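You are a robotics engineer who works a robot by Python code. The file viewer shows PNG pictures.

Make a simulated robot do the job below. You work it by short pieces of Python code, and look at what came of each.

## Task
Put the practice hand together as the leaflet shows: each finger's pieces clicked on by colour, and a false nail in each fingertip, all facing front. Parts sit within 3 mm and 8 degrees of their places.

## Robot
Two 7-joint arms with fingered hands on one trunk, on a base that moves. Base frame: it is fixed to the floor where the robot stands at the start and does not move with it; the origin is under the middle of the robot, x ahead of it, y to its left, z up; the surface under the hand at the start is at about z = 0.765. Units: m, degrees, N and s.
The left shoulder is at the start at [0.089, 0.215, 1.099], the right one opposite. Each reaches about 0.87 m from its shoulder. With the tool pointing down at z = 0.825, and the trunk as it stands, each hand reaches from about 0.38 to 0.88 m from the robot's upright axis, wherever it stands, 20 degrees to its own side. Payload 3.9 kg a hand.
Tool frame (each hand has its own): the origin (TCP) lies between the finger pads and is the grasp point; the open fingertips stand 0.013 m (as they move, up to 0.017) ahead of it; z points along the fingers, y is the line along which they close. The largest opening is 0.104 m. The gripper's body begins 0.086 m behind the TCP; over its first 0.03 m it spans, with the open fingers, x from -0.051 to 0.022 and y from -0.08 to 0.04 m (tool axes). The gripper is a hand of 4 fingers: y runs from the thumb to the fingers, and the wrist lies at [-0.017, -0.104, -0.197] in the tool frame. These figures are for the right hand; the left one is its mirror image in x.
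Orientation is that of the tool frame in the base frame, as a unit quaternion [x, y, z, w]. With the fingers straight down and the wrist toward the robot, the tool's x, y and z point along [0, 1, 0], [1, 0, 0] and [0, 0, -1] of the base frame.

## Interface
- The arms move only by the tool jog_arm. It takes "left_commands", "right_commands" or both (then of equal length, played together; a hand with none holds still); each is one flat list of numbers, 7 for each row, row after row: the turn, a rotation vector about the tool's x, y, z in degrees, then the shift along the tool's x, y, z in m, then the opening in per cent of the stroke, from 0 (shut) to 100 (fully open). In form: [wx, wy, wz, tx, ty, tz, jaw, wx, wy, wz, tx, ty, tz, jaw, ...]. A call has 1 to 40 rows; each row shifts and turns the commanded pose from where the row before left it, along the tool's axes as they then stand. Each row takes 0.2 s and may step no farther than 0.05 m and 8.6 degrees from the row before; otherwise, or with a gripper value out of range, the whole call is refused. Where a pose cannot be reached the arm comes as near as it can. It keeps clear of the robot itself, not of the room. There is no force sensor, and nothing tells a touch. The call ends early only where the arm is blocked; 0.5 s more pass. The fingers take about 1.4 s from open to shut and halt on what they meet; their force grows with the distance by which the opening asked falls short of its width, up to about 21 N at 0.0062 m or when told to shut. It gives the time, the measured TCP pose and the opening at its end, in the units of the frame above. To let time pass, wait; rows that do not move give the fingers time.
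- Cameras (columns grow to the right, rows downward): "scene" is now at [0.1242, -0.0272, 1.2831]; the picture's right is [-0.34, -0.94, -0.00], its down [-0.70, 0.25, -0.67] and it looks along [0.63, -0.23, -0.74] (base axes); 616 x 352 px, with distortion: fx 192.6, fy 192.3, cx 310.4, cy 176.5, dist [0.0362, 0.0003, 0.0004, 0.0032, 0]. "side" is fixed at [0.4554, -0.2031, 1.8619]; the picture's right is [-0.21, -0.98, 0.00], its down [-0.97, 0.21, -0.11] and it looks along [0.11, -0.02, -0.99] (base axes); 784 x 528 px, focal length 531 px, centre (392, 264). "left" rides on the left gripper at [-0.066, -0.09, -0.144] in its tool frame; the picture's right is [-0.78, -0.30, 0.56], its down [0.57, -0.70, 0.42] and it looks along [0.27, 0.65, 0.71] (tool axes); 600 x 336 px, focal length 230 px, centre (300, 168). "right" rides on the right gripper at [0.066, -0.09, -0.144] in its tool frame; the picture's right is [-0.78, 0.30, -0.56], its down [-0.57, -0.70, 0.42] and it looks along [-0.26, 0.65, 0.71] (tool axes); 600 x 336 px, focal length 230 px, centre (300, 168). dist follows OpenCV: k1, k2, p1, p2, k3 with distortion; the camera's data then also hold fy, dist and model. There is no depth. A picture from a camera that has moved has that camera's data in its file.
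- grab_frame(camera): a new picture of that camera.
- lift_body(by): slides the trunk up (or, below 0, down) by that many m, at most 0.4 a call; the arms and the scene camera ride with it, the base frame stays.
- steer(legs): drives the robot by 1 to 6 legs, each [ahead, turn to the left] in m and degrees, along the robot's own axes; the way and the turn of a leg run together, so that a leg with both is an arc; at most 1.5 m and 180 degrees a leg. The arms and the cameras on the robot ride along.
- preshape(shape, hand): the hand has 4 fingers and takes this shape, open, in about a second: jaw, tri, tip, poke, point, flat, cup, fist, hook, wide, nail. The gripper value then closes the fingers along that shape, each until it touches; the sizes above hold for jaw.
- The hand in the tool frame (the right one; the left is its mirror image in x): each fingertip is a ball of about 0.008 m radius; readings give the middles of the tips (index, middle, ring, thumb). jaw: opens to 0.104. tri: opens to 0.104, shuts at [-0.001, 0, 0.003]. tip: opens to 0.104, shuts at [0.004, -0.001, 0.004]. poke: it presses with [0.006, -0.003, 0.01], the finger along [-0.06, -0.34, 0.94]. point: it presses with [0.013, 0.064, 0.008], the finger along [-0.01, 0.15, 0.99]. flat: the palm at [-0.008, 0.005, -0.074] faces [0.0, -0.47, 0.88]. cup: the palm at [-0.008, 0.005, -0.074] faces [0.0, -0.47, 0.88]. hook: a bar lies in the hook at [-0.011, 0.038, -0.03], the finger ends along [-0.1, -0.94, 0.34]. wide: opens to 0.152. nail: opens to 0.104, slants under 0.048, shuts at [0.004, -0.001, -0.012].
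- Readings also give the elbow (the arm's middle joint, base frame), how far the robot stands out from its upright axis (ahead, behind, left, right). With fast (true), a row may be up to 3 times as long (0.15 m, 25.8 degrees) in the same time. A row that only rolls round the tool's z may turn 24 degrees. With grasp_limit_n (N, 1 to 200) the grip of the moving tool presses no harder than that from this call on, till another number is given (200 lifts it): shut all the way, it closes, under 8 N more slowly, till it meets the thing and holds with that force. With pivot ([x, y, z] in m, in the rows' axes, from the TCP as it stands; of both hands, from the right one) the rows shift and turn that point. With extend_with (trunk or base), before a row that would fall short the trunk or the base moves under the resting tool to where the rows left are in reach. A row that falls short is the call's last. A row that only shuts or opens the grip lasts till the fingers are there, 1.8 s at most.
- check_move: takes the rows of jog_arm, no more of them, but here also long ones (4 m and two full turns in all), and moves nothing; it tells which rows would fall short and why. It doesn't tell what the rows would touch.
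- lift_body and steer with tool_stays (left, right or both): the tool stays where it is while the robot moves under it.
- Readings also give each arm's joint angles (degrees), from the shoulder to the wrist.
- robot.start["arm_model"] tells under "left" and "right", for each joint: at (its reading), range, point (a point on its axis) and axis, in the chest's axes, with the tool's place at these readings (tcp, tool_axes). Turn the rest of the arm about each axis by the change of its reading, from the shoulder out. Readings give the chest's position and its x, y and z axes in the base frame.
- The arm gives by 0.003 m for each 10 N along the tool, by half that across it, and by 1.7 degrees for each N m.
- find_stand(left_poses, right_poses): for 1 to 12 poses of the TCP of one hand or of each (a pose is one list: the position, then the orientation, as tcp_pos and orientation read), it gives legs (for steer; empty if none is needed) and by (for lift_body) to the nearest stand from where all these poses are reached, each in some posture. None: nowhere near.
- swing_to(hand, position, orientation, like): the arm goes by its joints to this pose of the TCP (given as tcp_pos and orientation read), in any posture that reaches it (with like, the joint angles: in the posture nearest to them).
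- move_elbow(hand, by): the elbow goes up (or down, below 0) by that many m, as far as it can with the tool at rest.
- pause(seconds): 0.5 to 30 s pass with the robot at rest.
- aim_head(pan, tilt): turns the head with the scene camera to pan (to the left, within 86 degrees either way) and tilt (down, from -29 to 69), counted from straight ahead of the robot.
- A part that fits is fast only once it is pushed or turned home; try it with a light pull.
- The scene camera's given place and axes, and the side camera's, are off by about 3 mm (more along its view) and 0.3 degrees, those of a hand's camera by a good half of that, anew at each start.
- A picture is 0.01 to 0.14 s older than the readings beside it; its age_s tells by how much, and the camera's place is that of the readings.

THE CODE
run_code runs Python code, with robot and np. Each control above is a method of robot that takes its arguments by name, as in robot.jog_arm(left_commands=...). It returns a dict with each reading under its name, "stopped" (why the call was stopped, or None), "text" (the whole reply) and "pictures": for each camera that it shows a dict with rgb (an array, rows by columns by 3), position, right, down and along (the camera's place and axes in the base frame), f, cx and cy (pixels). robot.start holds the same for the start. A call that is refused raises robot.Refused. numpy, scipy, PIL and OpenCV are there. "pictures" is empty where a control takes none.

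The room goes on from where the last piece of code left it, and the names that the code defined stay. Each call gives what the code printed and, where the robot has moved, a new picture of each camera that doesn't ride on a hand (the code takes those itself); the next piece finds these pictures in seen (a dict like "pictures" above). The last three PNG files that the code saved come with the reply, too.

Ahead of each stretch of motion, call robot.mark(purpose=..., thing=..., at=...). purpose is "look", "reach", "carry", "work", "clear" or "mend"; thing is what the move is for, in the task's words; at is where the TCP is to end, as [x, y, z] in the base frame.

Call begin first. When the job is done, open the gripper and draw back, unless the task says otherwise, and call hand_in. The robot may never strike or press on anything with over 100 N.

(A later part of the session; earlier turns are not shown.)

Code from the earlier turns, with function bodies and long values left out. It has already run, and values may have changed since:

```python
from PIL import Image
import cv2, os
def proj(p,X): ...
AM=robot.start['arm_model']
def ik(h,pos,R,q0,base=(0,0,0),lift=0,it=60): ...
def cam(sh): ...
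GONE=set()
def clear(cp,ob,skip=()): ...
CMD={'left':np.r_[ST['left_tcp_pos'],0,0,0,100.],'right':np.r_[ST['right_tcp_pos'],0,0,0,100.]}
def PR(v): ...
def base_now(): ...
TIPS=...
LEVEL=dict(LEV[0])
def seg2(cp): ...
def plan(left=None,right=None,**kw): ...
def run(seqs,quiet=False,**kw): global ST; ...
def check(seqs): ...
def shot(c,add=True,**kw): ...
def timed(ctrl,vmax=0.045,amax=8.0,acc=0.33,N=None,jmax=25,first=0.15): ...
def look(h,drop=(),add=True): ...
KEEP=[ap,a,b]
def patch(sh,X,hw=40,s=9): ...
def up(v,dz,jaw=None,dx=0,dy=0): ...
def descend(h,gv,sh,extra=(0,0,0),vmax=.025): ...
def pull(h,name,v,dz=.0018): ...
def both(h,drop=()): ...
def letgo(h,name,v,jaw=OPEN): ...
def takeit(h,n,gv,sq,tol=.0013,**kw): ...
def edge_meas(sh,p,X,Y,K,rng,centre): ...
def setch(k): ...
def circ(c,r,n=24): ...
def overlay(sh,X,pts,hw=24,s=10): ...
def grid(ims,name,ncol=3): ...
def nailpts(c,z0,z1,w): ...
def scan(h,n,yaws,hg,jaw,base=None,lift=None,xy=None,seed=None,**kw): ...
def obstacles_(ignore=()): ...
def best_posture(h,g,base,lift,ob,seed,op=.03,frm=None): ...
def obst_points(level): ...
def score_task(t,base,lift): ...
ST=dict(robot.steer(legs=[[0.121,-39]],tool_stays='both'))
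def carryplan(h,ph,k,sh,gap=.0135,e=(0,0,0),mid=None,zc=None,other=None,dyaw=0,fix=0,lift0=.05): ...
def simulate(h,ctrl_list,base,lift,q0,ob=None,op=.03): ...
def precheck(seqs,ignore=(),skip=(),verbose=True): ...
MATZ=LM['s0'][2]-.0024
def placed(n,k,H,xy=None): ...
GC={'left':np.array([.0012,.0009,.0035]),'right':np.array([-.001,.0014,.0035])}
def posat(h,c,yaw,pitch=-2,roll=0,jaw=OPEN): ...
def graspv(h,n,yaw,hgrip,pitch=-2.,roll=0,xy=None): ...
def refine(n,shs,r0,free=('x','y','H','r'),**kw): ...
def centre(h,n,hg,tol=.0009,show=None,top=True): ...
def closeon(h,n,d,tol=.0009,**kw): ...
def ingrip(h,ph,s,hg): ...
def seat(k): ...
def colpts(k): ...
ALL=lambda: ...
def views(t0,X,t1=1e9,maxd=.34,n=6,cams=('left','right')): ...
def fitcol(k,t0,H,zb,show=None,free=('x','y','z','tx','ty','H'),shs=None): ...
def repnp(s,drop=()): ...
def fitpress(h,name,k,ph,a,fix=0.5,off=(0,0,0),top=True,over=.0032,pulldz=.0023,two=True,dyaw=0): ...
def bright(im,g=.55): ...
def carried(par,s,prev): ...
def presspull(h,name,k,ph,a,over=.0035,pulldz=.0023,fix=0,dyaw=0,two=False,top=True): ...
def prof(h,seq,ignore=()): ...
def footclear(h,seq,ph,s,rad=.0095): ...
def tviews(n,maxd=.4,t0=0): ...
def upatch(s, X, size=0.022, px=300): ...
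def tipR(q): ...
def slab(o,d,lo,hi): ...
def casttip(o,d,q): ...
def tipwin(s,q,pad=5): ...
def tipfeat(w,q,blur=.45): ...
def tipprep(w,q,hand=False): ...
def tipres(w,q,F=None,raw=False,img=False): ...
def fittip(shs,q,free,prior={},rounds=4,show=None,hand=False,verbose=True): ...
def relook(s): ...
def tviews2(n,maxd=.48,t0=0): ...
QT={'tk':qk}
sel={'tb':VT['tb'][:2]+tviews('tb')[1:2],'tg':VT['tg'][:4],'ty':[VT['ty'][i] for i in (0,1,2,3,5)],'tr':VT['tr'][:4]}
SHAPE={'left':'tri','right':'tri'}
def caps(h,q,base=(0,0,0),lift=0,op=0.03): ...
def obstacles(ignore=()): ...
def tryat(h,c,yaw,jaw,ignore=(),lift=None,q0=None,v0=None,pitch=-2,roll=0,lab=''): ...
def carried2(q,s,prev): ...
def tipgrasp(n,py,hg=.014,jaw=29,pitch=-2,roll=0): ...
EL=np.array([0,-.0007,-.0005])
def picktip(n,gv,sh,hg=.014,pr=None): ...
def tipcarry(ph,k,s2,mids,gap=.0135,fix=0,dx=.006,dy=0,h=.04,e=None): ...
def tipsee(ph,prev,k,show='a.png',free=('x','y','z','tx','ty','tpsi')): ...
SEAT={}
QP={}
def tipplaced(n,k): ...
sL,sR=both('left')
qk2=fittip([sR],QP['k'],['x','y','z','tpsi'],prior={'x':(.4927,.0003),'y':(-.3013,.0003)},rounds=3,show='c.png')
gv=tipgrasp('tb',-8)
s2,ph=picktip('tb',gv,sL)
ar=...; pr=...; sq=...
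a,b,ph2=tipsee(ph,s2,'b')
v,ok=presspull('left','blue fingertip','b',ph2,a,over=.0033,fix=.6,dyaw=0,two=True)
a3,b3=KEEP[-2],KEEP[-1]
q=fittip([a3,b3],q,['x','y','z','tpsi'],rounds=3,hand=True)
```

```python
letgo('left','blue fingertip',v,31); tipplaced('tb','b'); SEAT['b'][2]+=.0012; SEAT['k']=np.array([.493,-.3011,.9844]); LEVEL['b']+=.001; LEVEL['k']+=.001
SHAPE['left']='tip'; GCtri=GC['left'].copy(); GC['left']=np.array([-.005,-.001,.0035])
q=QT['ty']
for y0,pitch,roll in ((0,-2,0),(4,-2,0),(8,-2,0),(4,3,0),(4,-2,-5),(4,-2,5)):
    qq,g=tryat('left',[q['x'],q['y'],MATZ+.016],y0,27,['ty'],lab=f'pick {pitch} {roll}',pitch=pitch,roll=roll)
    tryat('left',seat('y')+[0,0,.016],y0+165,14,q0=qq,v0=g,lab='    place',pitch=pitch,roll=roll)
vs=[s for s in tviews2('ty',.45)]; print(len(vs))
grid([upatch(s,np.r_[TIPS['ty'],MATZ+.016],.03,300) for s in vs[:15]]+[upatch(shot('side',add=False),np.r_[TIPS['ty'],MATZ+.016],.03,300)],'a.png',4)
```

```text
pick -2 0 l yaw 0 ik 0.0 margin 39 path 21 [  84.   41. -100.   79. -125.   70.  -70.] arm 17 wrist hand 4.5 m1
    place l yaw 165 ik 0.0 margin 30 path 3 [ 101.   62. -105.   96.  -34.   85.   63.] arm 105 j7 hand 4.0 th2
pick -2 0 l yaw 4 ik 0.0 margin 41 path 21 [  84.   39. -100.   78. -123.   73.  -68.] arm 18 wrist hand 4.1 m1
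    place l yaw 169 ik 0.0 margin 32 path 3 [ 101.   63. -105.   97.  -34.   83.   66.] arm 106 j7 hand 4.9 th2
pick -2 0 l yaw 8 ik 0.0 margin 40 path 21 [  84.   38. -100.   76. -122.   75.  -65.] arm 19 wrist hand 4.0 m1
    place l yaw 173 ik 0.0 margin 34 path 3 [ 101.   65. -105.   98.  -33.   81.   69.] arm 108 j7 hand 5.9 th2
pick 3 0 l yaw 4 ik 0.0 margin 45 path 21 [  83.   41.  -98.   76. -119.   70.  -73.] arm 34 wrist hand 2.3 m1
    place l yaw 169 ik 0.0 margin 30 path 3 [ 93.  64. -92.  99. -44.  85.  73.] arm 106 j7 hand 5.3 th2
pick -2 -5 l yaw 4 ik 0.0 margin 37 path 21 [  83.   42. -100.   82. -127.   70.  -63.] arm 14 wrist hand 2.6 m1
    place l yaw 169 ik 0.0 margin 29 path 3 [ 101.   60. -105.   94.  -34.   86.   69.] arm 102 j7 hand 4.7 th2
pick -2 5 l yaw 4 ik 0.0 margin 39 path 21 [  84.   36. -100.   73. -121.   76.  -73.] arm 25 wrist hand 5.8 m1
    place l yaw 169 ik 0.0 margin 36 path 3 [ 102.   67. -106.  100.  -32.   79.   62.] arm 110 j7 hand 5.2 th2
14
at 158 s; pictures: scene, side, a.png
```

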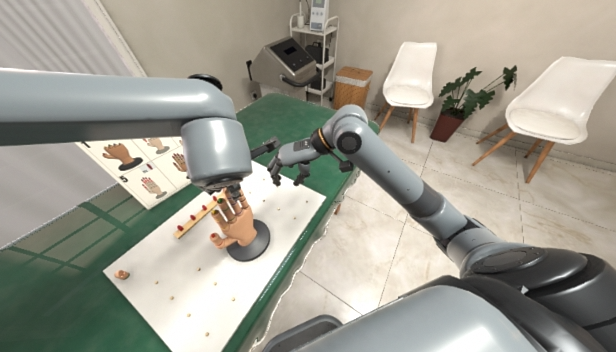

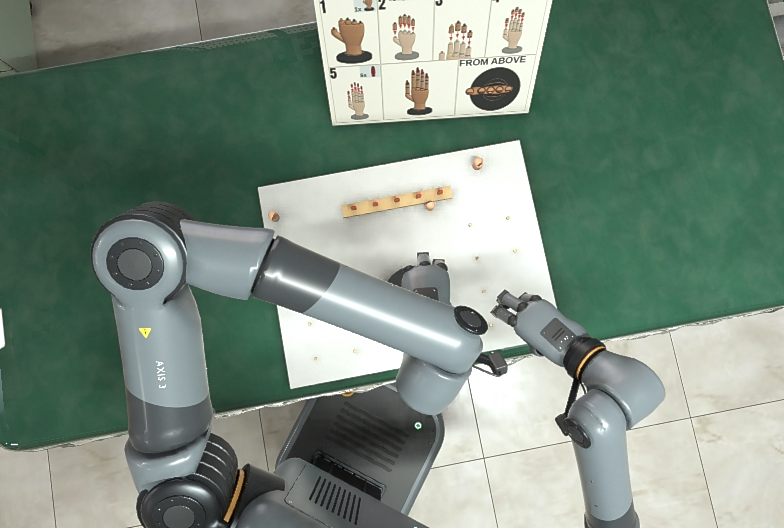

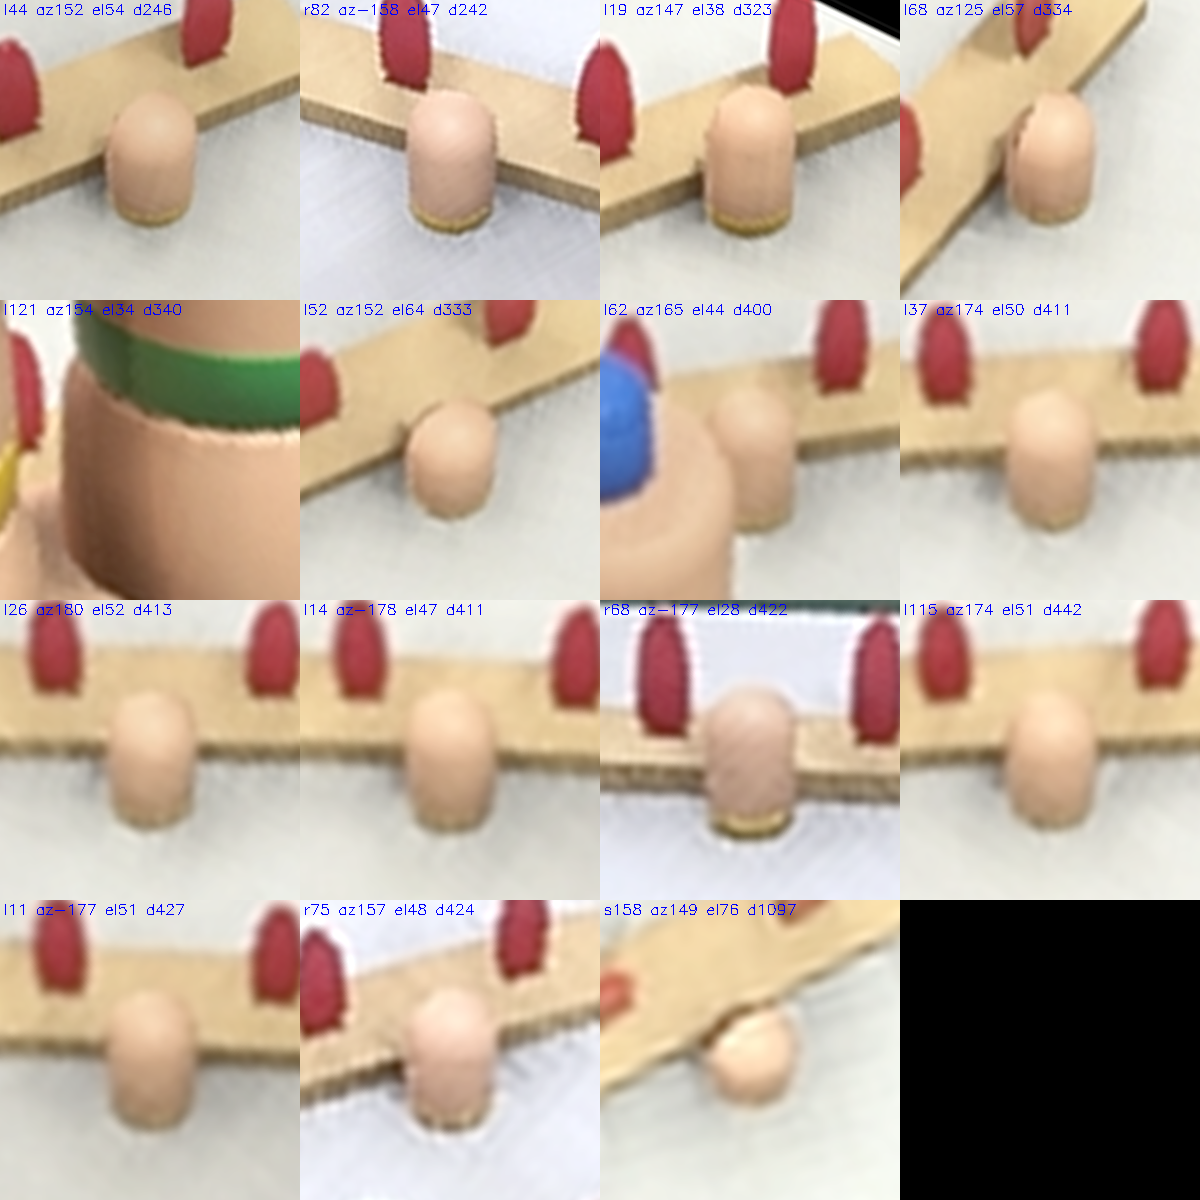

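```python
def simpath(h,ctrl,q0,v0,ignore=(),lift=None,**kw):
    base,l0=base_now(); lift=l0 if lift is None else lift; seq=timed([np.array(v0,float)]+[np.array(c,float) for c in ctrl],**kw); q=np.array(q0,float); ob=obstacles(ignore); f=np.vstack([v0,seq]); o=[]; ms=[]; dq=0; ar=9
    oth='right' if h=='left' else 'left'; co=seg2(caps(oth,np.array(ST[oth+'_joint angles'],float),base,l0)[1:])
    for i in range(len(seq)):
        q_=q.copy(); c=(9,'')
        for t in (.34,.67,1):
            v_=f[i]+(f[i+1]-f[i])*t; q,e=ik(h,*PR(v_),q,base,lift,30); cp=caps(h,q,base,lift,v_[6]*.00104); c=min(c,clear(cp,ob)); ar=min(ar,clear(cp[1:],co)[0])
        rg=np.array(AM[h]['range']); m=np.minimum(q-rg[:,0],rg[:,1]-q); o.append(f'{c[0]*1e3:.0f}{c[1]}'); ms.append(f'{m.min():.0f}j{m.argmin()+1}'); dq=max(dq,np.abs(q-q_).max())
    print('clear',' '.join(o)); print('margin',' '.join(ms),'| max dq',round(dq),'arms',round(ar*1e3),q.round()); return q,seq
gv=posat('left',[q['x'],q['y'],MATZ+.017],4,-2,4,27); hv=up(gv,.052); c=CMD['left']
q1,_=simpath('left',[up(c,.04),[.55,-.29,1.08,-5,-2,1,29],[.655,-.325,.99,2,-2,4,27],up(hv,.04,dx=.002),hv],ST['left_joint angles'],c,['ty'])
q2,_=simpath('left',[gv],q1,hv,['ty'])
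pv=posat('left',seat('y')+[0,0,.017+.0135],169,-2,4,0); g0=up(gv,0,0)
for mids in ([[.675,-.32,.93,25,-2,4,0],[.66,-.27,1.02,95,-2,4,0],[.57,-.235,1.07,158,-2,4,0]],
             [[.675,-.31,.92,25,-2,4,0],[.66,-.24,1.0,95,4,-4,0],[.57,-.225,1.07,158,-2,4,0]],
             [[.675,-.31,.92,25,4,4,0],[.66,-.24,1.0,95,8,4,0],[.57,-.225,1.07,158,-2,4,0]]):
    q3,seq=simpath('left',[up(g0,.045)]+mids+[up(pv,.036,dx=.006),pv],q2,g0,['ty'],amax=8.3)
```

```text
clear 6th2 5th2 8th2 22th2 44th2 62th1 84thb 79j7 60wrist 45wrist 35i3 30i3
margin 21j6 20j6 19j6 20j6 22j6 24j6 27j6 30j6 32j6 35j6 36j6 36j6 | max dq 6 arms 61 [  89.   41.  -99.   79. -118.   79.  -74.]
clear 25i3 12i3 8i3 6m1
margin 37j6 38j6 39j6 40j6 | max dq 2 arms 57 [  84.   37. -100.   74. -121.   75.  -72.]
clear 7i2 9i2 21i3 49i3 75wrist 89j7 100j7 111j7 119palm2 124palm2 123r2 119r2 112r1 105r1 98r1 91r1 84r1 78r1 73r1 69r1 65i2 52i3 33th2 15th2 11th2
margin 39j6 37j6 32j6 26j6 20j6 15j6 11j6 7j6 3j6 3j6 3j6 3j6 3j6 3j6 3j6 3j6 4j6 6j6 10j6 14j6 19j6 24j3 24j3 23j3 23j3 | max dq 9 arms 56 [ 117.   64. -124.  101.  -22.   77.   55.]
clear 7i2 9i2 20i3 46i3 68wrist 81j7 89j7 96j7 103j7 108palm2 112palm2 113palm2 108r1 101r1 94r1 88r1 82r1 76r1 71r1 68r1 66r1 55i3 33th2 15th2 11th2
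margin 39j6 37j6 32j6 26j6 21j6 17j6 13j6 10j6 7j6 5j6 3j6 3j6 3j6 3j6 3j6 3j6 3j6 4j6 6j6 9j6 14j6 20j6 28j6 31j6 32j6 | max dq 9 arms 57 [  99.   67. -101.   99.  -34.   83.   65.]
clear 7i2 9i2 20i3 45i3 68i3 85i3 99i3 109j7 117palm2 122palm2 124r2 119r1 112r1 105r1 98r1 92r1 85r1 78r1 73r1 69r1 66r1 55i3 33th2 15th2 11th2
margin 39j6 37j6 33j6 28j6 23j6 19j6 15j6 12j6 9j6 7j6 4j6 3j6 3j6 3j6 3j6 3j6 3j6 4j6 6j6 8j6 12j6 19j6 26j6 30j6 30j6 | max dq 10 arms 57 [ 94.  67. -94.  99. -37.  85.  68.]
at 158 s; pictures: none, as the robot has not moved
```

```python
for mids in ([[.675,-.31,.90,25,4,4,0],[.665,-.27,.96,70,20,4,0],[.63,-.24,1.03,120,18,4,0],[.56,-.23,1.07,160,2,4,0]],
             [[.675,-.31,.90,25,6,0,0],[.665,-.27,.96,70,22,0,0],[.63,-.24,1.03,120,20,8,0],[.56,-.23,1.07,160,2,6,0]],
             [[.675,-.31,.90,25,6,8,0],[.665,-.27,.96,70,20,10,0],[.63,-.24,1.03,120,20,0,0],[.56,-.23,1.07,160,2,2,0]]):
    q3,seq=simpath('left',[up(g0,.045)]+mids+[up(pv,.034,dx=.006),pv],q2,g0,['ty'],amax=7.8)
full=np.vstack([timed([c]+[up(c,.04),np.array([.55,-.29,1.08,-5,-2,1,29]),np.array([.655,-.325,.99,2,-2,4,27]),hv,gv])[2::3],[gv],seq[1::2],[pv]])
print(len(full)); check({'left':full})
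```

```text
clear 7i2 9i2 18i3 38i3 54i3 68i3 80i3 91i3 99i2 108i2 118i3 122r1 113r1 106r1 99r1 93r1 86r1 81r1 75r1 70r1 66r1 63r1 61r1 52i2 33th2 15th2 11th2
margin 39j6 37j6 33j6 29j6 25j6 22j6 20j6 18j6 17j6 16j6 15j6 14j6 13j6 12j6 11j6 10j6 9j6 9j6 8j6 8j6 8j6 9j6 12j6 16j6 22j6 25j6 26j6 | max dq 8 arms 57 [ 82.  65. -79.  97. -44.  89.  73.]
clear 7i2 9i2 18i3 38i3 54i3 67i3 79i3 91i2 99i2 108i2 118i2 121r2 112r1 105r1 99r1 93r1 87r1 83r1 77r1 71r1 67r1 65r1 62i2 52i2 33th2 15th2 11th2
margin 39j6 38j6 34j6 31j6 28j6 26j6 24j6 22j6 21j6 19j6 18j6 17j6 15j6 14j6 13j6 12j6 11j6 11j6 11j6 11j6 11j6 11j6 13j6 17j6 22j6 25j6 26j6 | max dq 8 arms 57 [ 83.  65. -80.  98. -44.  89.  73.]
clear 7i2 9i2 18i3 38i3 53i3 66i3 78i3 90i2 98i2 107i2 116palm1 121cam 115r1 106r1 99r1 92r1 85r1 79r1 73r1 67r1 63r1 61r1 60r1 52i2 33th2 15th2 11th2
margin 39j6 37j6 33j6 28j6 24j6 20j6 18j6 15j6 14j6 13j6 12j6 12j6 12j6 12j6 12j6 11j6 10j6 9j6 8j6 8j6 8j6 8j6 11j6 15j6 21j6 25j6 25j6 | max dq 9 arms 57 [ 82.  65. -79.  97. -45.  90.  73.]
19
['every row is in reach']
at 158 s; pictures: scene, side
```

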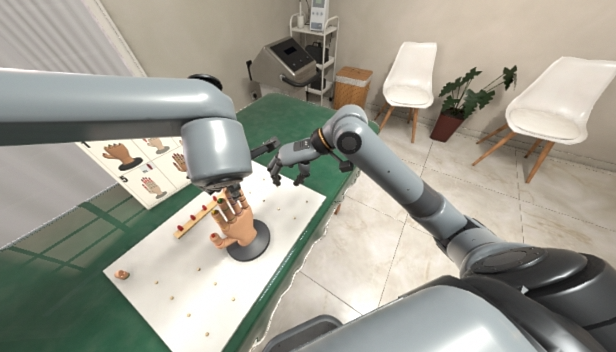

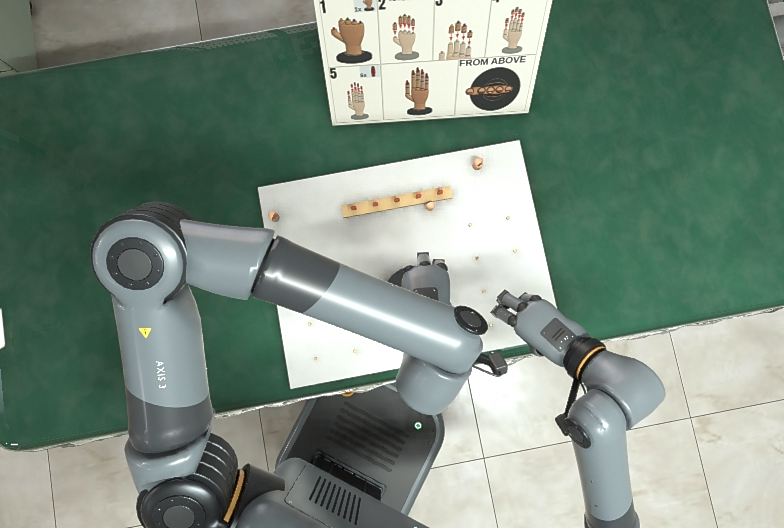

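```python
SHAPE['left']='tri'
c=CMD['left']; top=np.array([.515,-.283,1.078,-7,-2,0,31.])
sq=plan(left=[up(c,.038),top]); prof('left',sq['left'])
robot.mark(purpose='clear',thing='blue fingertip',at=[float(x) for x in top[:3]])
run(sq,quiet=True)
robot.mark(purpose='reach',thing='yellow fingertip',at=[float(x) for x in gv[:3]])
ST=dict(robot.preshape(shape='tip',hand='left')); SHAPE['left']='tip'; CMD['left'][6]=100
print(ST['text'])
```

```text
6:th2 5:th2 7:th2 19:th2 26:th2 | joint margin 18
clock: 160.1
left_tcp_pos: [0.5144, -0.283, 1.0795]
left_orientation: [0.75, 0.661, 0.011, 0.017]
left_width: 0.1015
left_shape: tip
left_fingertips: [[-0.0123, 0.0575, 0.004], [0.0116, -0.0041, -0.0432], [0.0295, -0.0063, -0.054], [0.0, -0.0589, 0.0024]]
left_joint angles: [111.7, 59.5, -85.3, 116.1, -100.0, 96.0, -70.9]
left_elbow: [0.5726, 0.041, 1.3358]
right_tcp_pos: [0.4193, -0.4018, 0.9767]
right_orientation: [0.483, 0.867, 0.104, 0.06]
right_width: 0.0324
right_shape: tri
right_fingertips: [[0.0087, 0.0237, 0.003], [-0.011, 0.0248, 0.004], [-0.0303, -0.0067, -0.0538], [0.0003, -0.0248, 0.0025]]
right_joint angles: [16.3, 40.3, -11.8, 133.1, 74.0, -78.2, -17.9]
right_elbow: [-0.0041, -0.4629, 0.969]
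trunk travel left (down, up): [-0.627, 0.313]
robot x, y, heading: [0.113, -0.0428, -39.1]
stands out: [0.534, 0.242, 0.422, 0.476]
chest position: [0.1104, -0.0392, 1.1729]
chest axes: [[0.7745, -0.6326, -0.0002], [0.6326, 0.7745, 0.0], [0.0001, -0.0001, 1.0]]
head pan, tilt: [-20.0, 48.0]
at 160 s; pictures: scene, side
```

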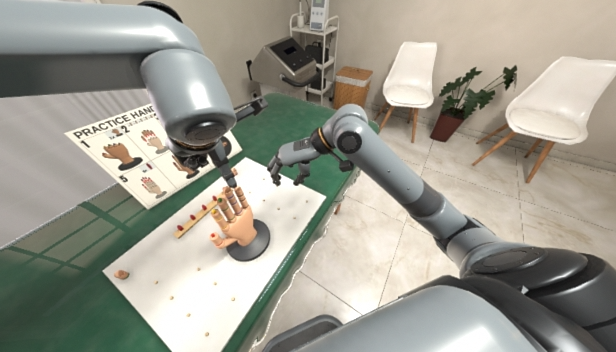

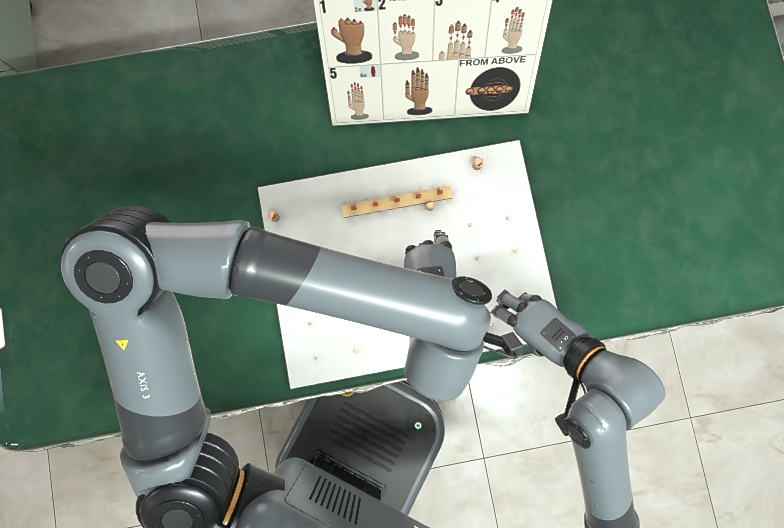

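```python
sT,sTr=both('left')
QP['b']=fittip([sT,sTr],{**QP['b'],'z':SEAT['b'][2]},['x','y','z','tpsi'],rounds=3,hand=True)
GC['left']=np.array([-.004,-.0005,.0035]); q=QT['ty']
gv=posat('left',[q['x'],q['y'],MATZ+.017],0,-2,4,27); hv=up(gv,.052); hv[:3]-=EL; c=CMD['left']
sq=plan(left=[[.585,-.30,1.07,-4,-2,1,75],[.66,-.325,.985,-1,-2,4,40],up(hv,.04,dx=.002),hv]); precheck(sq); pr=prof('left',np.vstack([sq['left'],gv]),['ty']); check(sq)
assert min(pr)>=3
run(sq)
sL,sR=both('left')
Image.fromarray(np.vstack([cv2.resize(bright(x['p']['rgb'],.75),None,fx=2,fy=2,interpolation=cv2.INTER_LANCZOS4) for x in (sL,sR)])).save('b.png')
q=fittip([sL]+sel['ty'],QT['ty'],['x','y','tpsi','H'],rounds=3,hand=True,show='a.png')
```

```text
left 12 marks left tcp [ 0.5137 -0.2832  1.0785] d [ 0.1  -0.06  0.07] [-0.8 -0.1  0.6] vision-cmd [-1.3 -0.2  0.5] [-0.3  -0.23 -0.15]
right 15 marks right tcp [ 0.4194 -0.4018  0.9761] d [ 0.12 -0.09  0.02] [-0.3  0.5 -0.9] vision-cmd [-0.6 -1.8  1.1] [-0.12  0.04 -0.13]
tip {'x': 493.4, 'y': -276.9, 'z': 1006.2, 'tx': 0.0, 'ty': 0.0, 'tpsi': -0.7, 'r': 8.8, 'H': 31.1, 'hd': 0.0, 'dl': 11.9, 'u0': 3.6, 'ts': 2.8, 'ws': 10.2, 'hr': 3.7} sd {'x': 0.04, 'y': 0.03, 'z': 0.05, 'tpsi': 0.43} sg [np.float64(7.1), np.float64(7.6)]
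rows 33 clear {'left': (np.float64(0.0209), 'th2', 6)} arms (np.float64(0.066), 'wrist', 32) ikerr {'left': np.float64(0.0002)} {'left': [90.0, 42.0, -99.0, 81.0, -119.0, 76.0, -76.0]}
36:th2 24:th2 21:th2 33:th2 60:th1 84:th1 79:j7 57:wrist 41:wrist 34:wrist 30:i3 7:i3 | joint margin 19
['every row is in reach']
t 162.8 chest [0.1104, -0.0392, 1.1729]
left cmd [0.6745, -0.3302, 0.8546, 0.0, -2.0, 4.0, 27.0] meas-cmd mm [ 0.3 -0.2  1.9] deg [-0.02  0.14 -0.17] w 0.0252 q [88.8, 43.0, -98.3, 81.3, -119.4, 76.4, -76.6]
   tips [[-0.0091, 0.0212, 0.0049], [0.0109, -0.0038, -0.0455], [0.0295, -0.0063, -0.054], [0.0003, -0.023, 0.0038]]
left 4 marks left tcp [ 0.6738 -0.3303  0.8551] d [-0.03  0.03 -0.01] [ 0.7  0.2 -0.5] vision-cmd [-0.7 -0.1  0.5] [-0.11  0.13 -0.31]
right 15 marks right tcp [ 0.4193 -0.4016  0.9767] d [ 0.06 -0.08 -0.01] [-0.2 -0.1 -1.1] vision-cmd [-0.7 -1.6  1.7] [-0.19  0.06 -0.16]
tip {'x': 674.4, 'y': -334.9, 'z': 781.3, 'tx': 0.0, 'ty': 0.0, 'tpsi': 192.6, 'r': 9.0, 'H': 30.4, 'hd': 0.0, 'dl': 12.0, 'u0': 3.7, 'ts': 2.8, 'ws': 10.2, 'hr': 3.7} sd {'x': 0.02, 'y': 0.02, 'tpsi': 0.84, 'H': 0.04} sg [np.float64(4.3), np.float64(4.0), np.float64(5.8), np.float64(7.3), np.float64(5.8), np.float64(4.4)]
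at 163 s; pictures: scene, side, b.png
```

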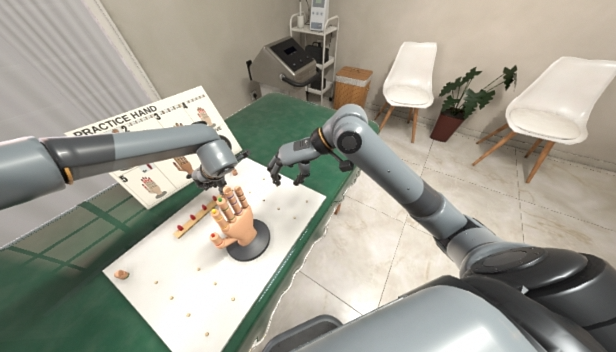

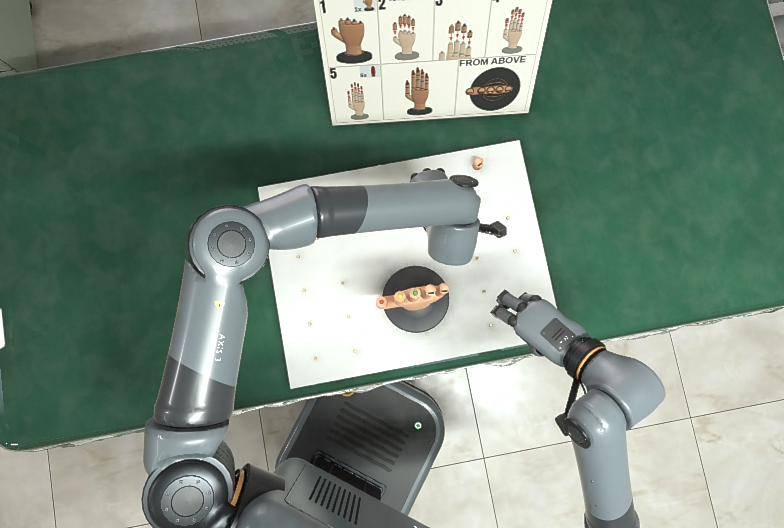

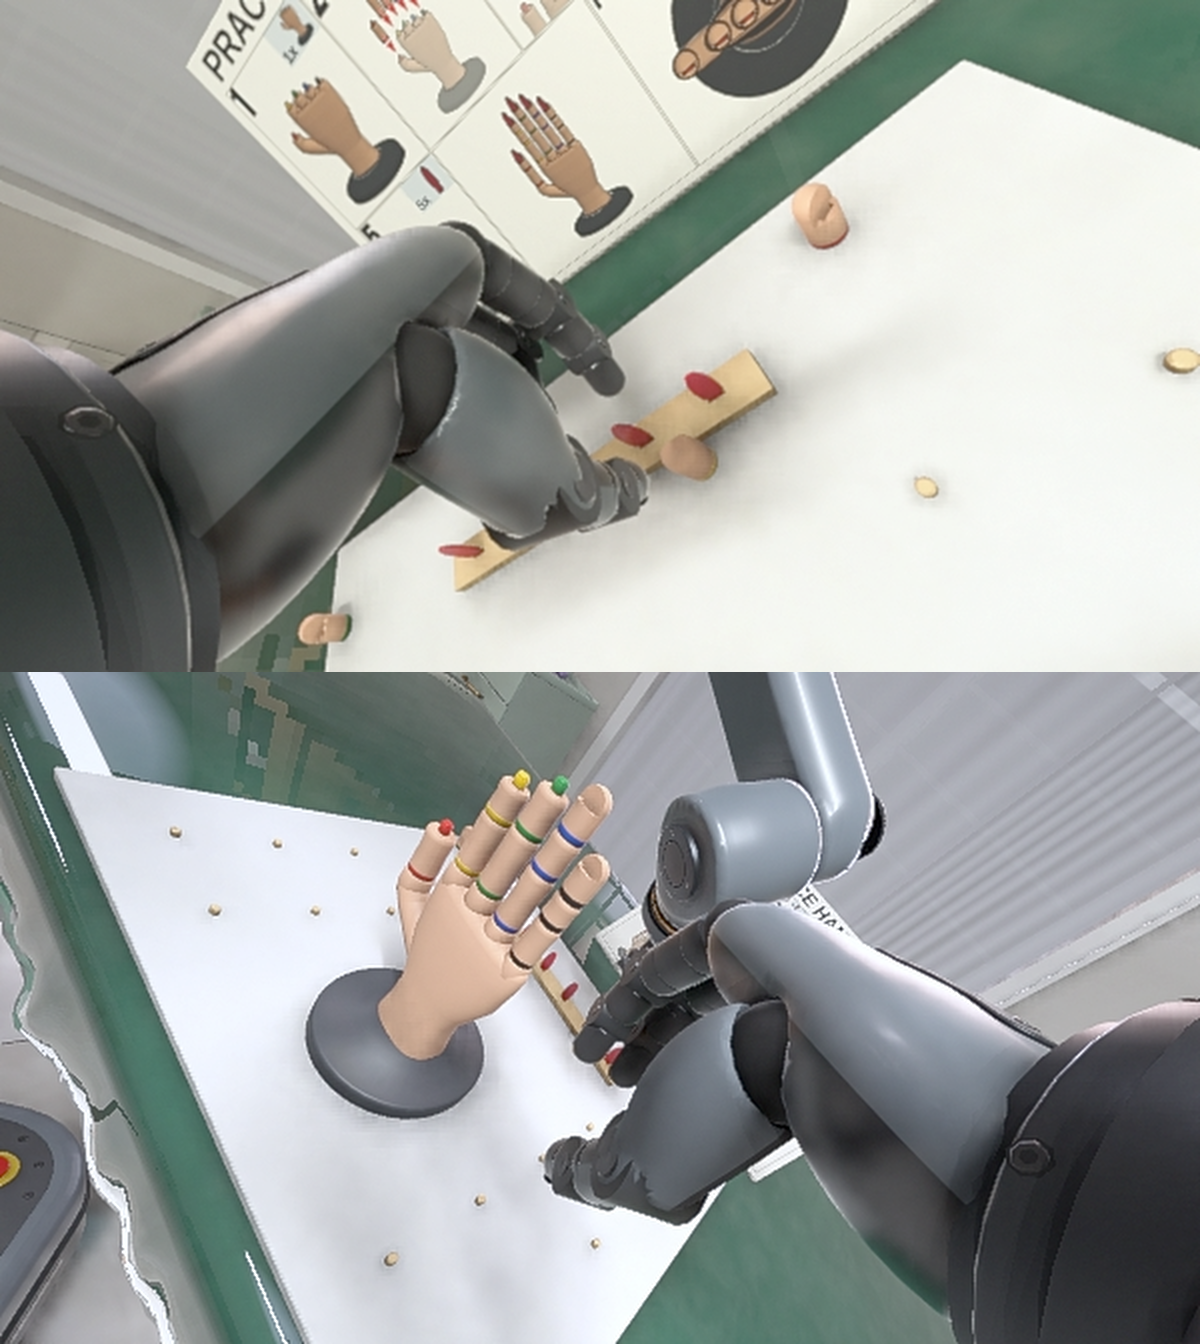

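```python
QT['ty']=q; TIPS['ty']=np.array([q['x'],q['y']])
def toolpts(s,P_): return s['t']+np.array(P_)@s['R'].T
im=bright(sL['p']['rgb'],.5); x0,y0,x1,y1=200,100,340,280; S_=8
im=cv2.resize(np.ascontiguousarray(im[y0:y1,x0:x1]),None,fx=S_,fy=S_,interpolation=cv2.INTER_LANCZOS4)
for xx,col in ((.011,(0,255,255)),):
    for yy in np.arange(-.01,.051,.01):
        for zz in np.arange(-.05,.011,.01):
            uv=proj(cam(sL),toolpts(sL,[[xx,yy,zz]]))[0]; p_=(int((uv[0]-x0)*S_),int((uv[1]-y0)*S_)); cv2.circle(im,p_,2,col,-1); cv2.putText(im,f'{yy*1e3:.0f},{zz*1e3:.0f}',(p_[0]+3,p_[1]-3),0,.35,col,1)
for t_ in ST['left_fingertips']:
    uv=proj(cam(sL),toolpts(sL,[t_]))[0]; dist=np.linalg.norm(toolpts(sL,[t_])[0]-cam(sL)['position']); cv2.circle(im,(int((uv[0]-x0)*S_),int((uv[1]-y0)*S_)),int(.008/dist*230*S_),(255,0,255),1)
Image.fromarray(im).save('c.png')
```

```text
at 163 s; pictures: c.png
```

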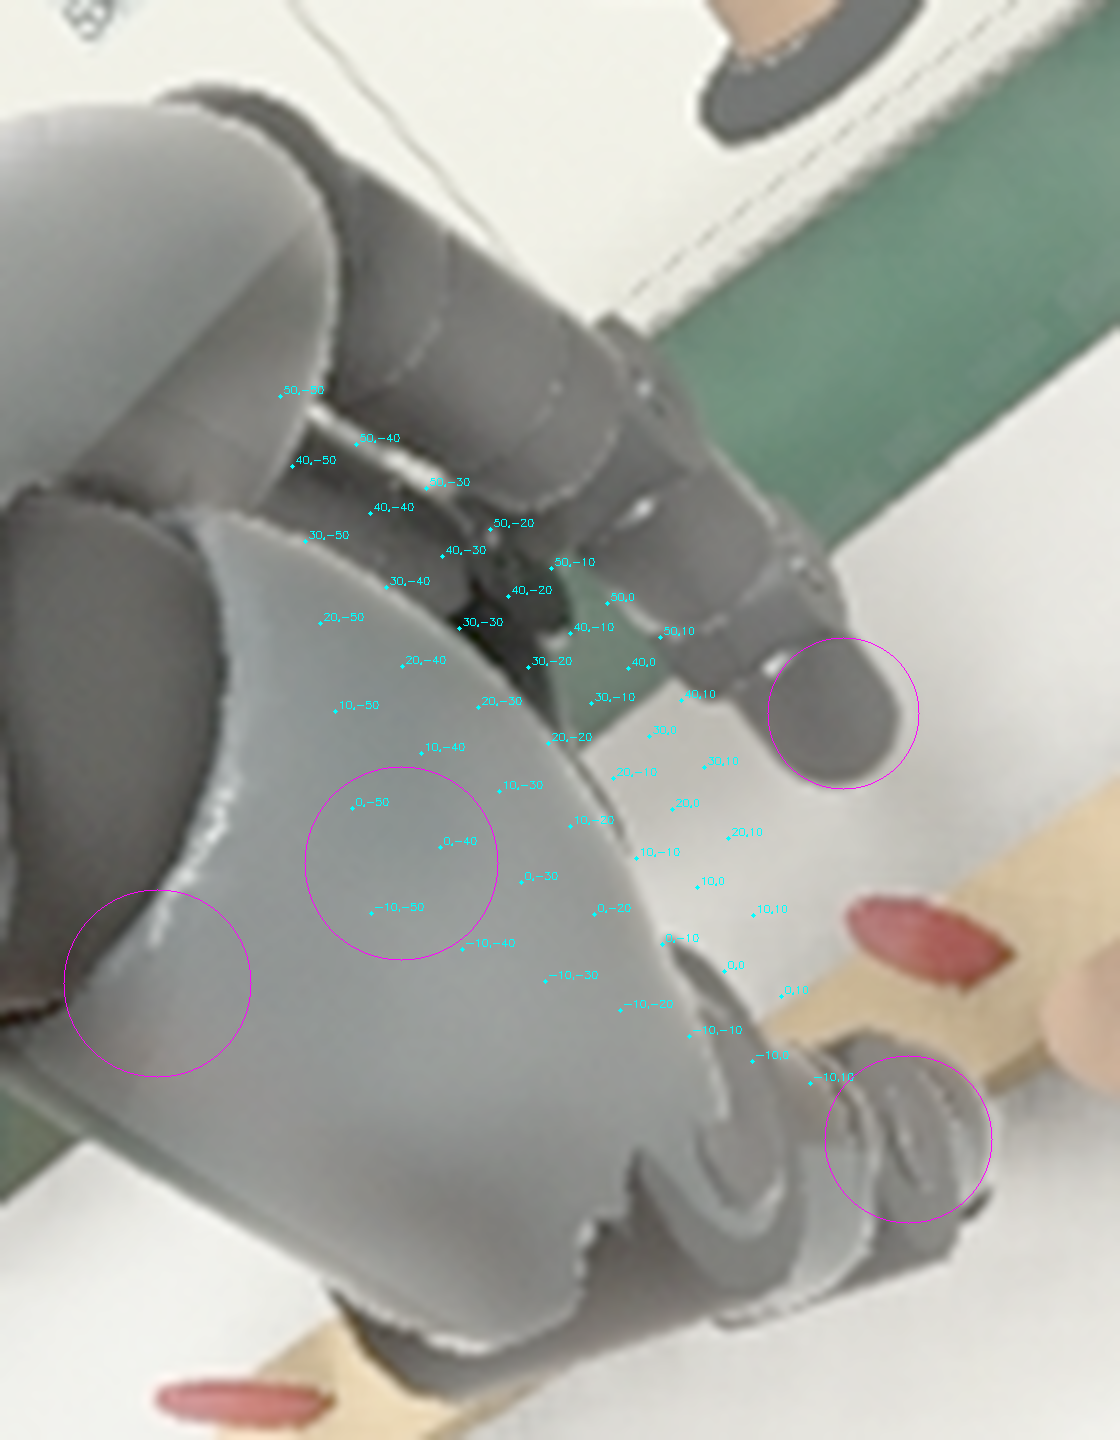

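```python
GC['left']=np.array([-.0041,-.0007,.004]); q=QT['ty']
gv=posat('left',[q['x'],q['y'],MATZ+.0168],0,-2,4,27)
sq=descend('left',gv,sL,vmax=.02); p_=prof('left',sq['left'],['ty']); assert min(p_)>=3; run(sq,quiet=True)
s=look('left',add=False); KEEP.append(s); q=fittip([s],QT['ty'],['x','y'],rounds=3,hand=True,show='a.png')
d=np.array([q['x'],q['y'],MATZ+.0168])-(s['t']+s['R']@GC['left']); print('piece - grip centre mm',(d*1e3).round(1)); print(ST['left_fingertips'])
Image.fromarray(bright(patch(s,np.r_[TIPS['ty'],MATZ+.016],60,8),.65)).save('b.png')
```

```text
27:i3 20:i3 11:i3 7:i3 7:i3 6:i3 | joint margin 38
left 4 marks left tcp [ 0.6763 -0.3316  0.8009] d [-0.01 -0.03 -0.02] [-0.5  0.1  0.8] vision-cmd [ 0.7 -0.7 -1. ] [-0.05  0.18 -0.25]
tip {'x': 674.2, 'y': -335.0, 'z': 781.3, 'tx': 0.0, 'ty': 0.0, 'tpsi': 192.6, 'r': 9.0, 'H': 30.4, 'hd': 0.0, 'dl': 12.0, 'u0': 3.7, 'ts': 2.8, 'ws': 10.2, 'hr': 3.7} sd {'x': 0.05, 'y': 0.04} sg [np.float64(6.4)]
piece - grip centre mm [-1.6  0.4  1.5]
[[-0.0091, 0.0212, 0.0049], [0.0109, -0.0038, -0.0455], [0.0295, -0.0063, -0.054], [0.0003, -0.023, 0.0038]]
at 164 s; pictures: scene, side, a.png, b.png
```

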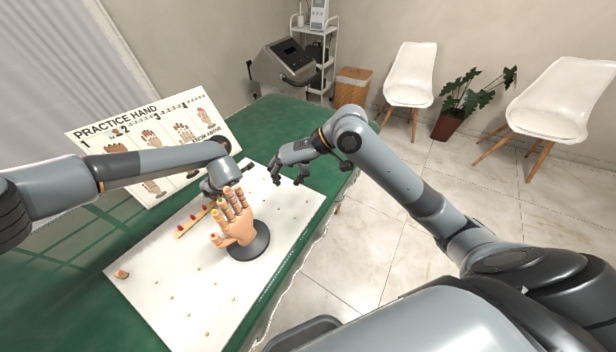

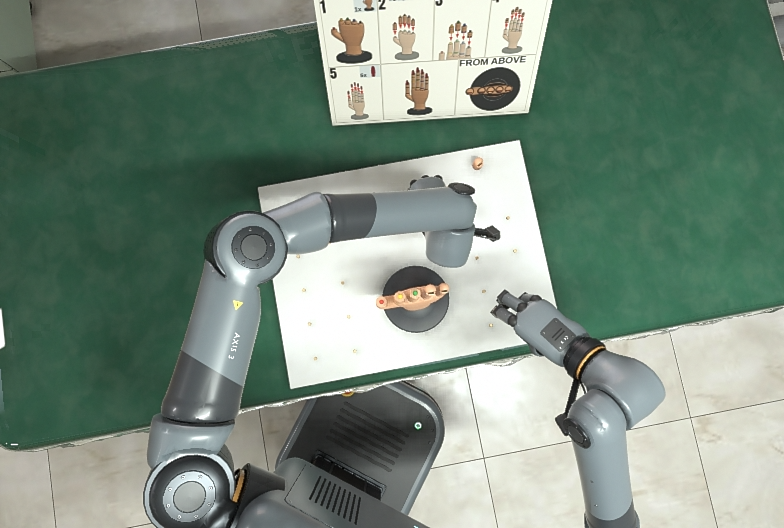

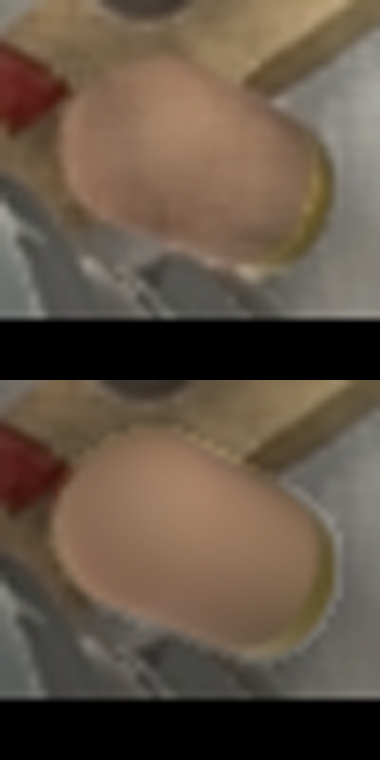

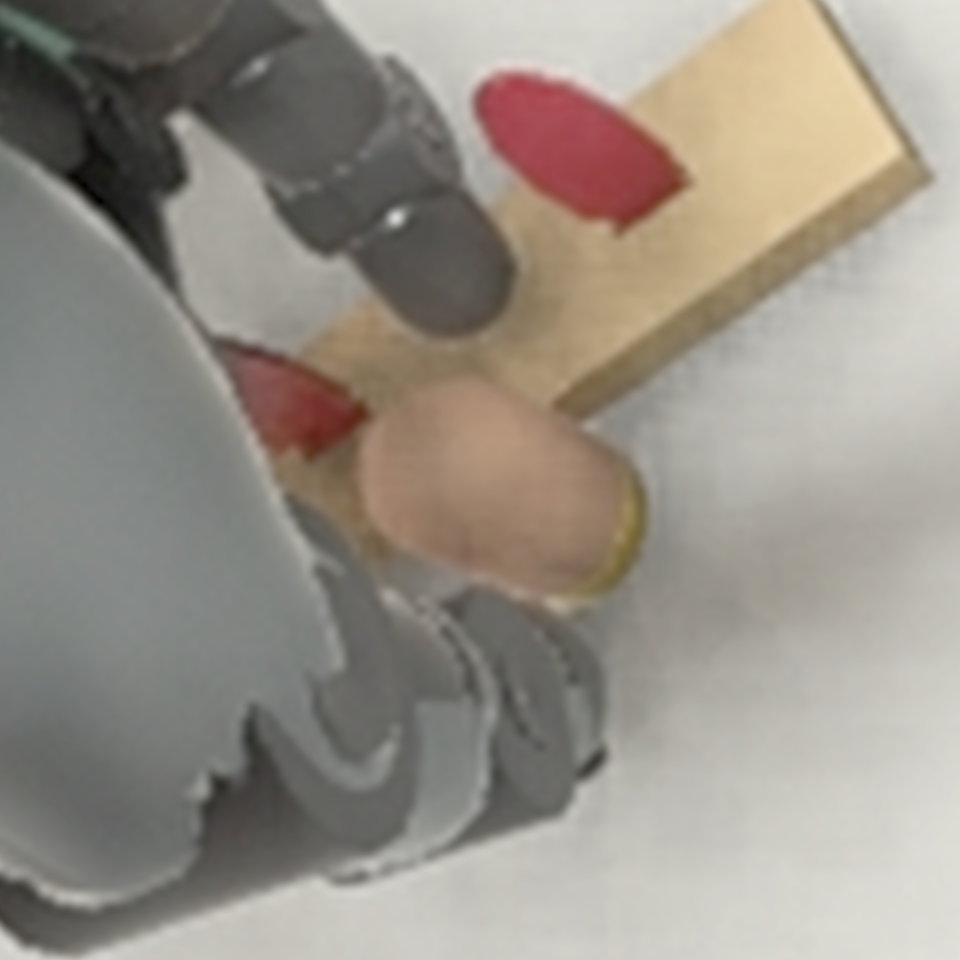

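```python
w=up(CMD['left'],.0008,dx=-.0015,dy=.0004); run({'left':np.array([w,up(w,0,0)])}); GONE.add('ty')
s2=look('left',add=False); KEEP.append(s2)
q2=fittip([s2],q,['x','y'],rounds=2,hand=True,verbose=False)
q2=fittip([s2],q2,['x','y','z','tx','ty'],prior={'z':(MATZ,.0003),'tx':(0,.02),'ty':(0,.02)},rounds=3,hand=True,show='a.png'); q2['tcp']=s2['t']; ingrip('left',q2,s2,.016); ph=q2
Image.fromarray(bright(np.hstack([patch(x,np.r_[TIPS['ty'],MATZ+.016],45,8) for x in (s,s2)]),.65)).save('b.png')
```

```text
t 165.8 chest [0.1105, -0.0393, 1.1729]
left cmd [0.6741, -0.3305, 0.8027, 0.0, -2.0, 4.0, 0.0] meas-cmd mm [ 1.8  0.4 -0.8] deg [-0.02  0.14 -0.17] w 0.0106 q [84.3, 38.5, -99.9, 76.3, -122.6, 72.9, -74.5]
   tips [[-0.0076, 0.0121, 0.005], [0.0113, -0.0031, -0.0508], [0.0301, -0.0069, -0.0591], [0.0035, -0.0127, 0.0022]]
left 4 marks left tcp [ 0.6747 -0.331   0.8022] d [-0.03 -0.02  0.01] [-0.3  0.6  0.1] vision-cmd [ 0.7 -0.5 -0.6] [-0.11  0.15 -0.25]
tip {'x': 674.2, 'y': -334.3, 'z': 781.2, 'tx': 1.4, 'ty': -1.0, 'tpsi': 192.6, 'r': 9.0, 'H': 30.4, 'hd': 0.0, 'dl': 12.0, 'u0': 3.7, 'ts': 2.8, 'ws': 10.2, 'hr': 3.7} sd {'x': 0.15, 'y': 0.15, 'z': 0.18, 'tx': 0.5, 'ty': 0.5} sg [np.float64(8.7)]
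in tool [-4.  -1.   4.7]
at 166 s; pictures: scene, side, a.png, b.png
```

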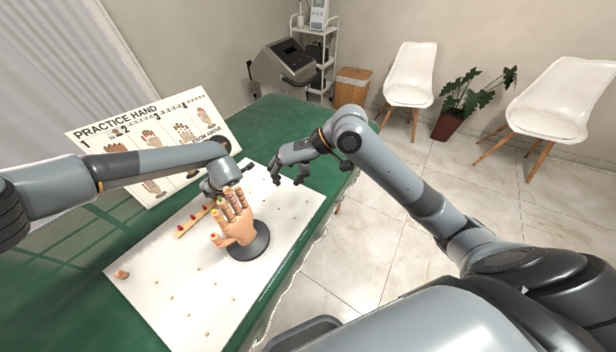

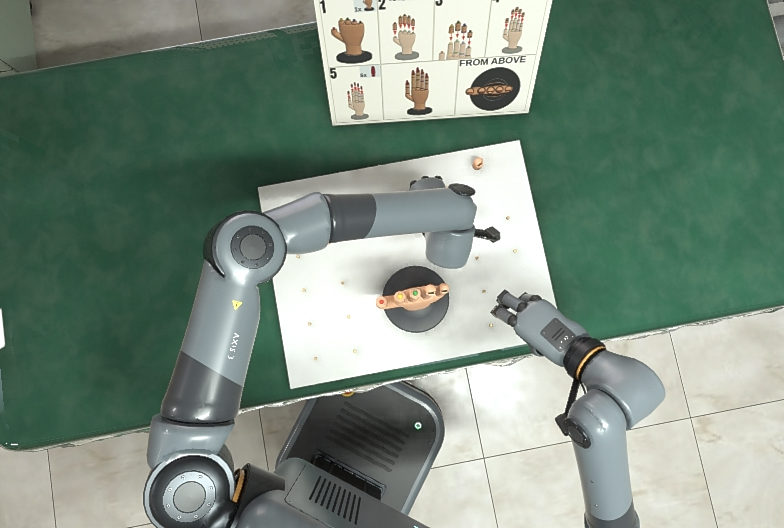

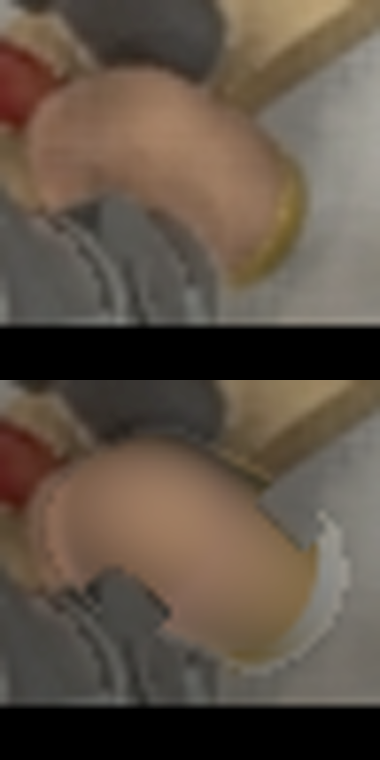

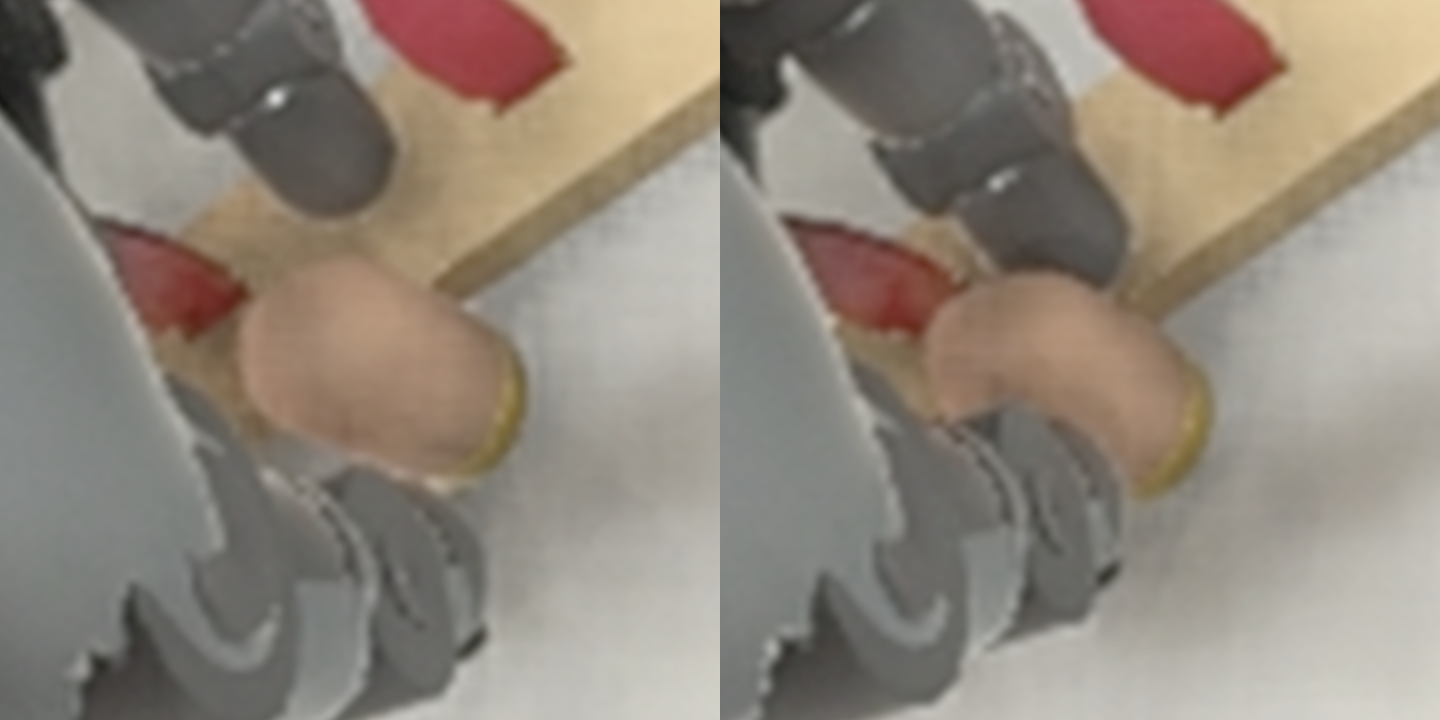

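```python
best=None
for dx,dy in ((0,.002),(.001,.003),(-.001,.003),(0,.004)):
    q3=fittip([s2],{**q,'x':q['x']+dx,'y':q['y']+dy},['x','y'],rounds=2,hand=True,verbose=False)
    q3=fittip([s2],q3,['x','y','z','tx','ty','tpsi'],prior={'z':(MATZ+.0003,.0005),'tx':(0,.05),'ty':(0,.05),'tpsi':(q['tpsi'],.15)},rounds=4,hand=True,show=f't{int(dy*1e3)}{int(dx*1e3)}.png'); ingrip('left',q3,s2,.016)
Image.fromarray(np.hstack([np.array(Image.open(f)) for f in ('t20.png','t31.png','t3-1.png','t40.png')])).save('a.png')
```

```text
tip {'x': 672.2, 'y': -331.9, 'z': 781.8, 'tx': 4.8, 'ty': 0.7, 'tpsi': 207.2, 'r': 9.0, 'H': 30.4, 'hd': 0.0, 'dl': 12.0, 'u0': 3.7, 'ts': 2.8, 'ws': 10.2, 'hr': 3.7} sd {'x': 0.15, 'y': 0.11, 'z': 0.19, 'tx': 0.48, 'ty': 0.59, 'tpsi': 3.47} sg [np.float64(7.4)]
in tool [-2.5 -2.4  4.2]
tip {'x': 674.4, 'y': -330.9, 'z': 782.0, 'tx': 3.8, 'ty': 1.4, 'tpsi': 173.4, 'r': 9.0, 'H': 30.4, 'hd': 0.0, 'dl': 12.0, 'u0': 3.7, 'ts': 2.8, 'ws': 10.2, 'hr': 3.7} sd {'x': 0.13, 'y': 0.12, 'z': 0.18, 'tx': 0.38, 'ty': 0.42, 'tpsi': 1.79} sg [np.float64(7.4)]
in tool [-1.2 -0.   4.2]
tip {'x': 672.4, 'y': -331.7, 'z': 781.8, 'tx': 5.4, 'ty': -0.0, 'tpsi': 209.5, 'r': 9.0, 'H': 30.4, 'hd': 0.0, 'dl': 12.0, 'u0': 3.7, 'ts': 2.8, 'ws': 10.2, 'hr': 3.7} sd {'x': 0.16, 'y': 0.12, 'z': 0.18, 'tx': 0.49, 'ty': 0.6, 'tpsi': 3.35} sg [np.float64(7.3)]
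in tool [-2.5 -2.5  4.2]
tip {'x': 674.6, 'y': -330.7, 'z': 781.5, 'tx': 3.9, 'ty': 1.7, 'tpsi': 173.4, 'r': 9.0, 'H': 30.4, 'hd': 0.0, 'dl': 12.0, 'u0': 3.7, 'ts': 2.8, 'ws': 10.2, 'hr': 3.7} sd {'x': 0.14, 'y': 0.11, 'z': 0.18, 'tx': 0.39, 'ty': 0.44, 'tpsi': 1.91} sg [np.float64(7.4)]
in tool [-1.   0.2  4.7]
at 166 s; pictures: t3-1.png, t40.png, a.png
```

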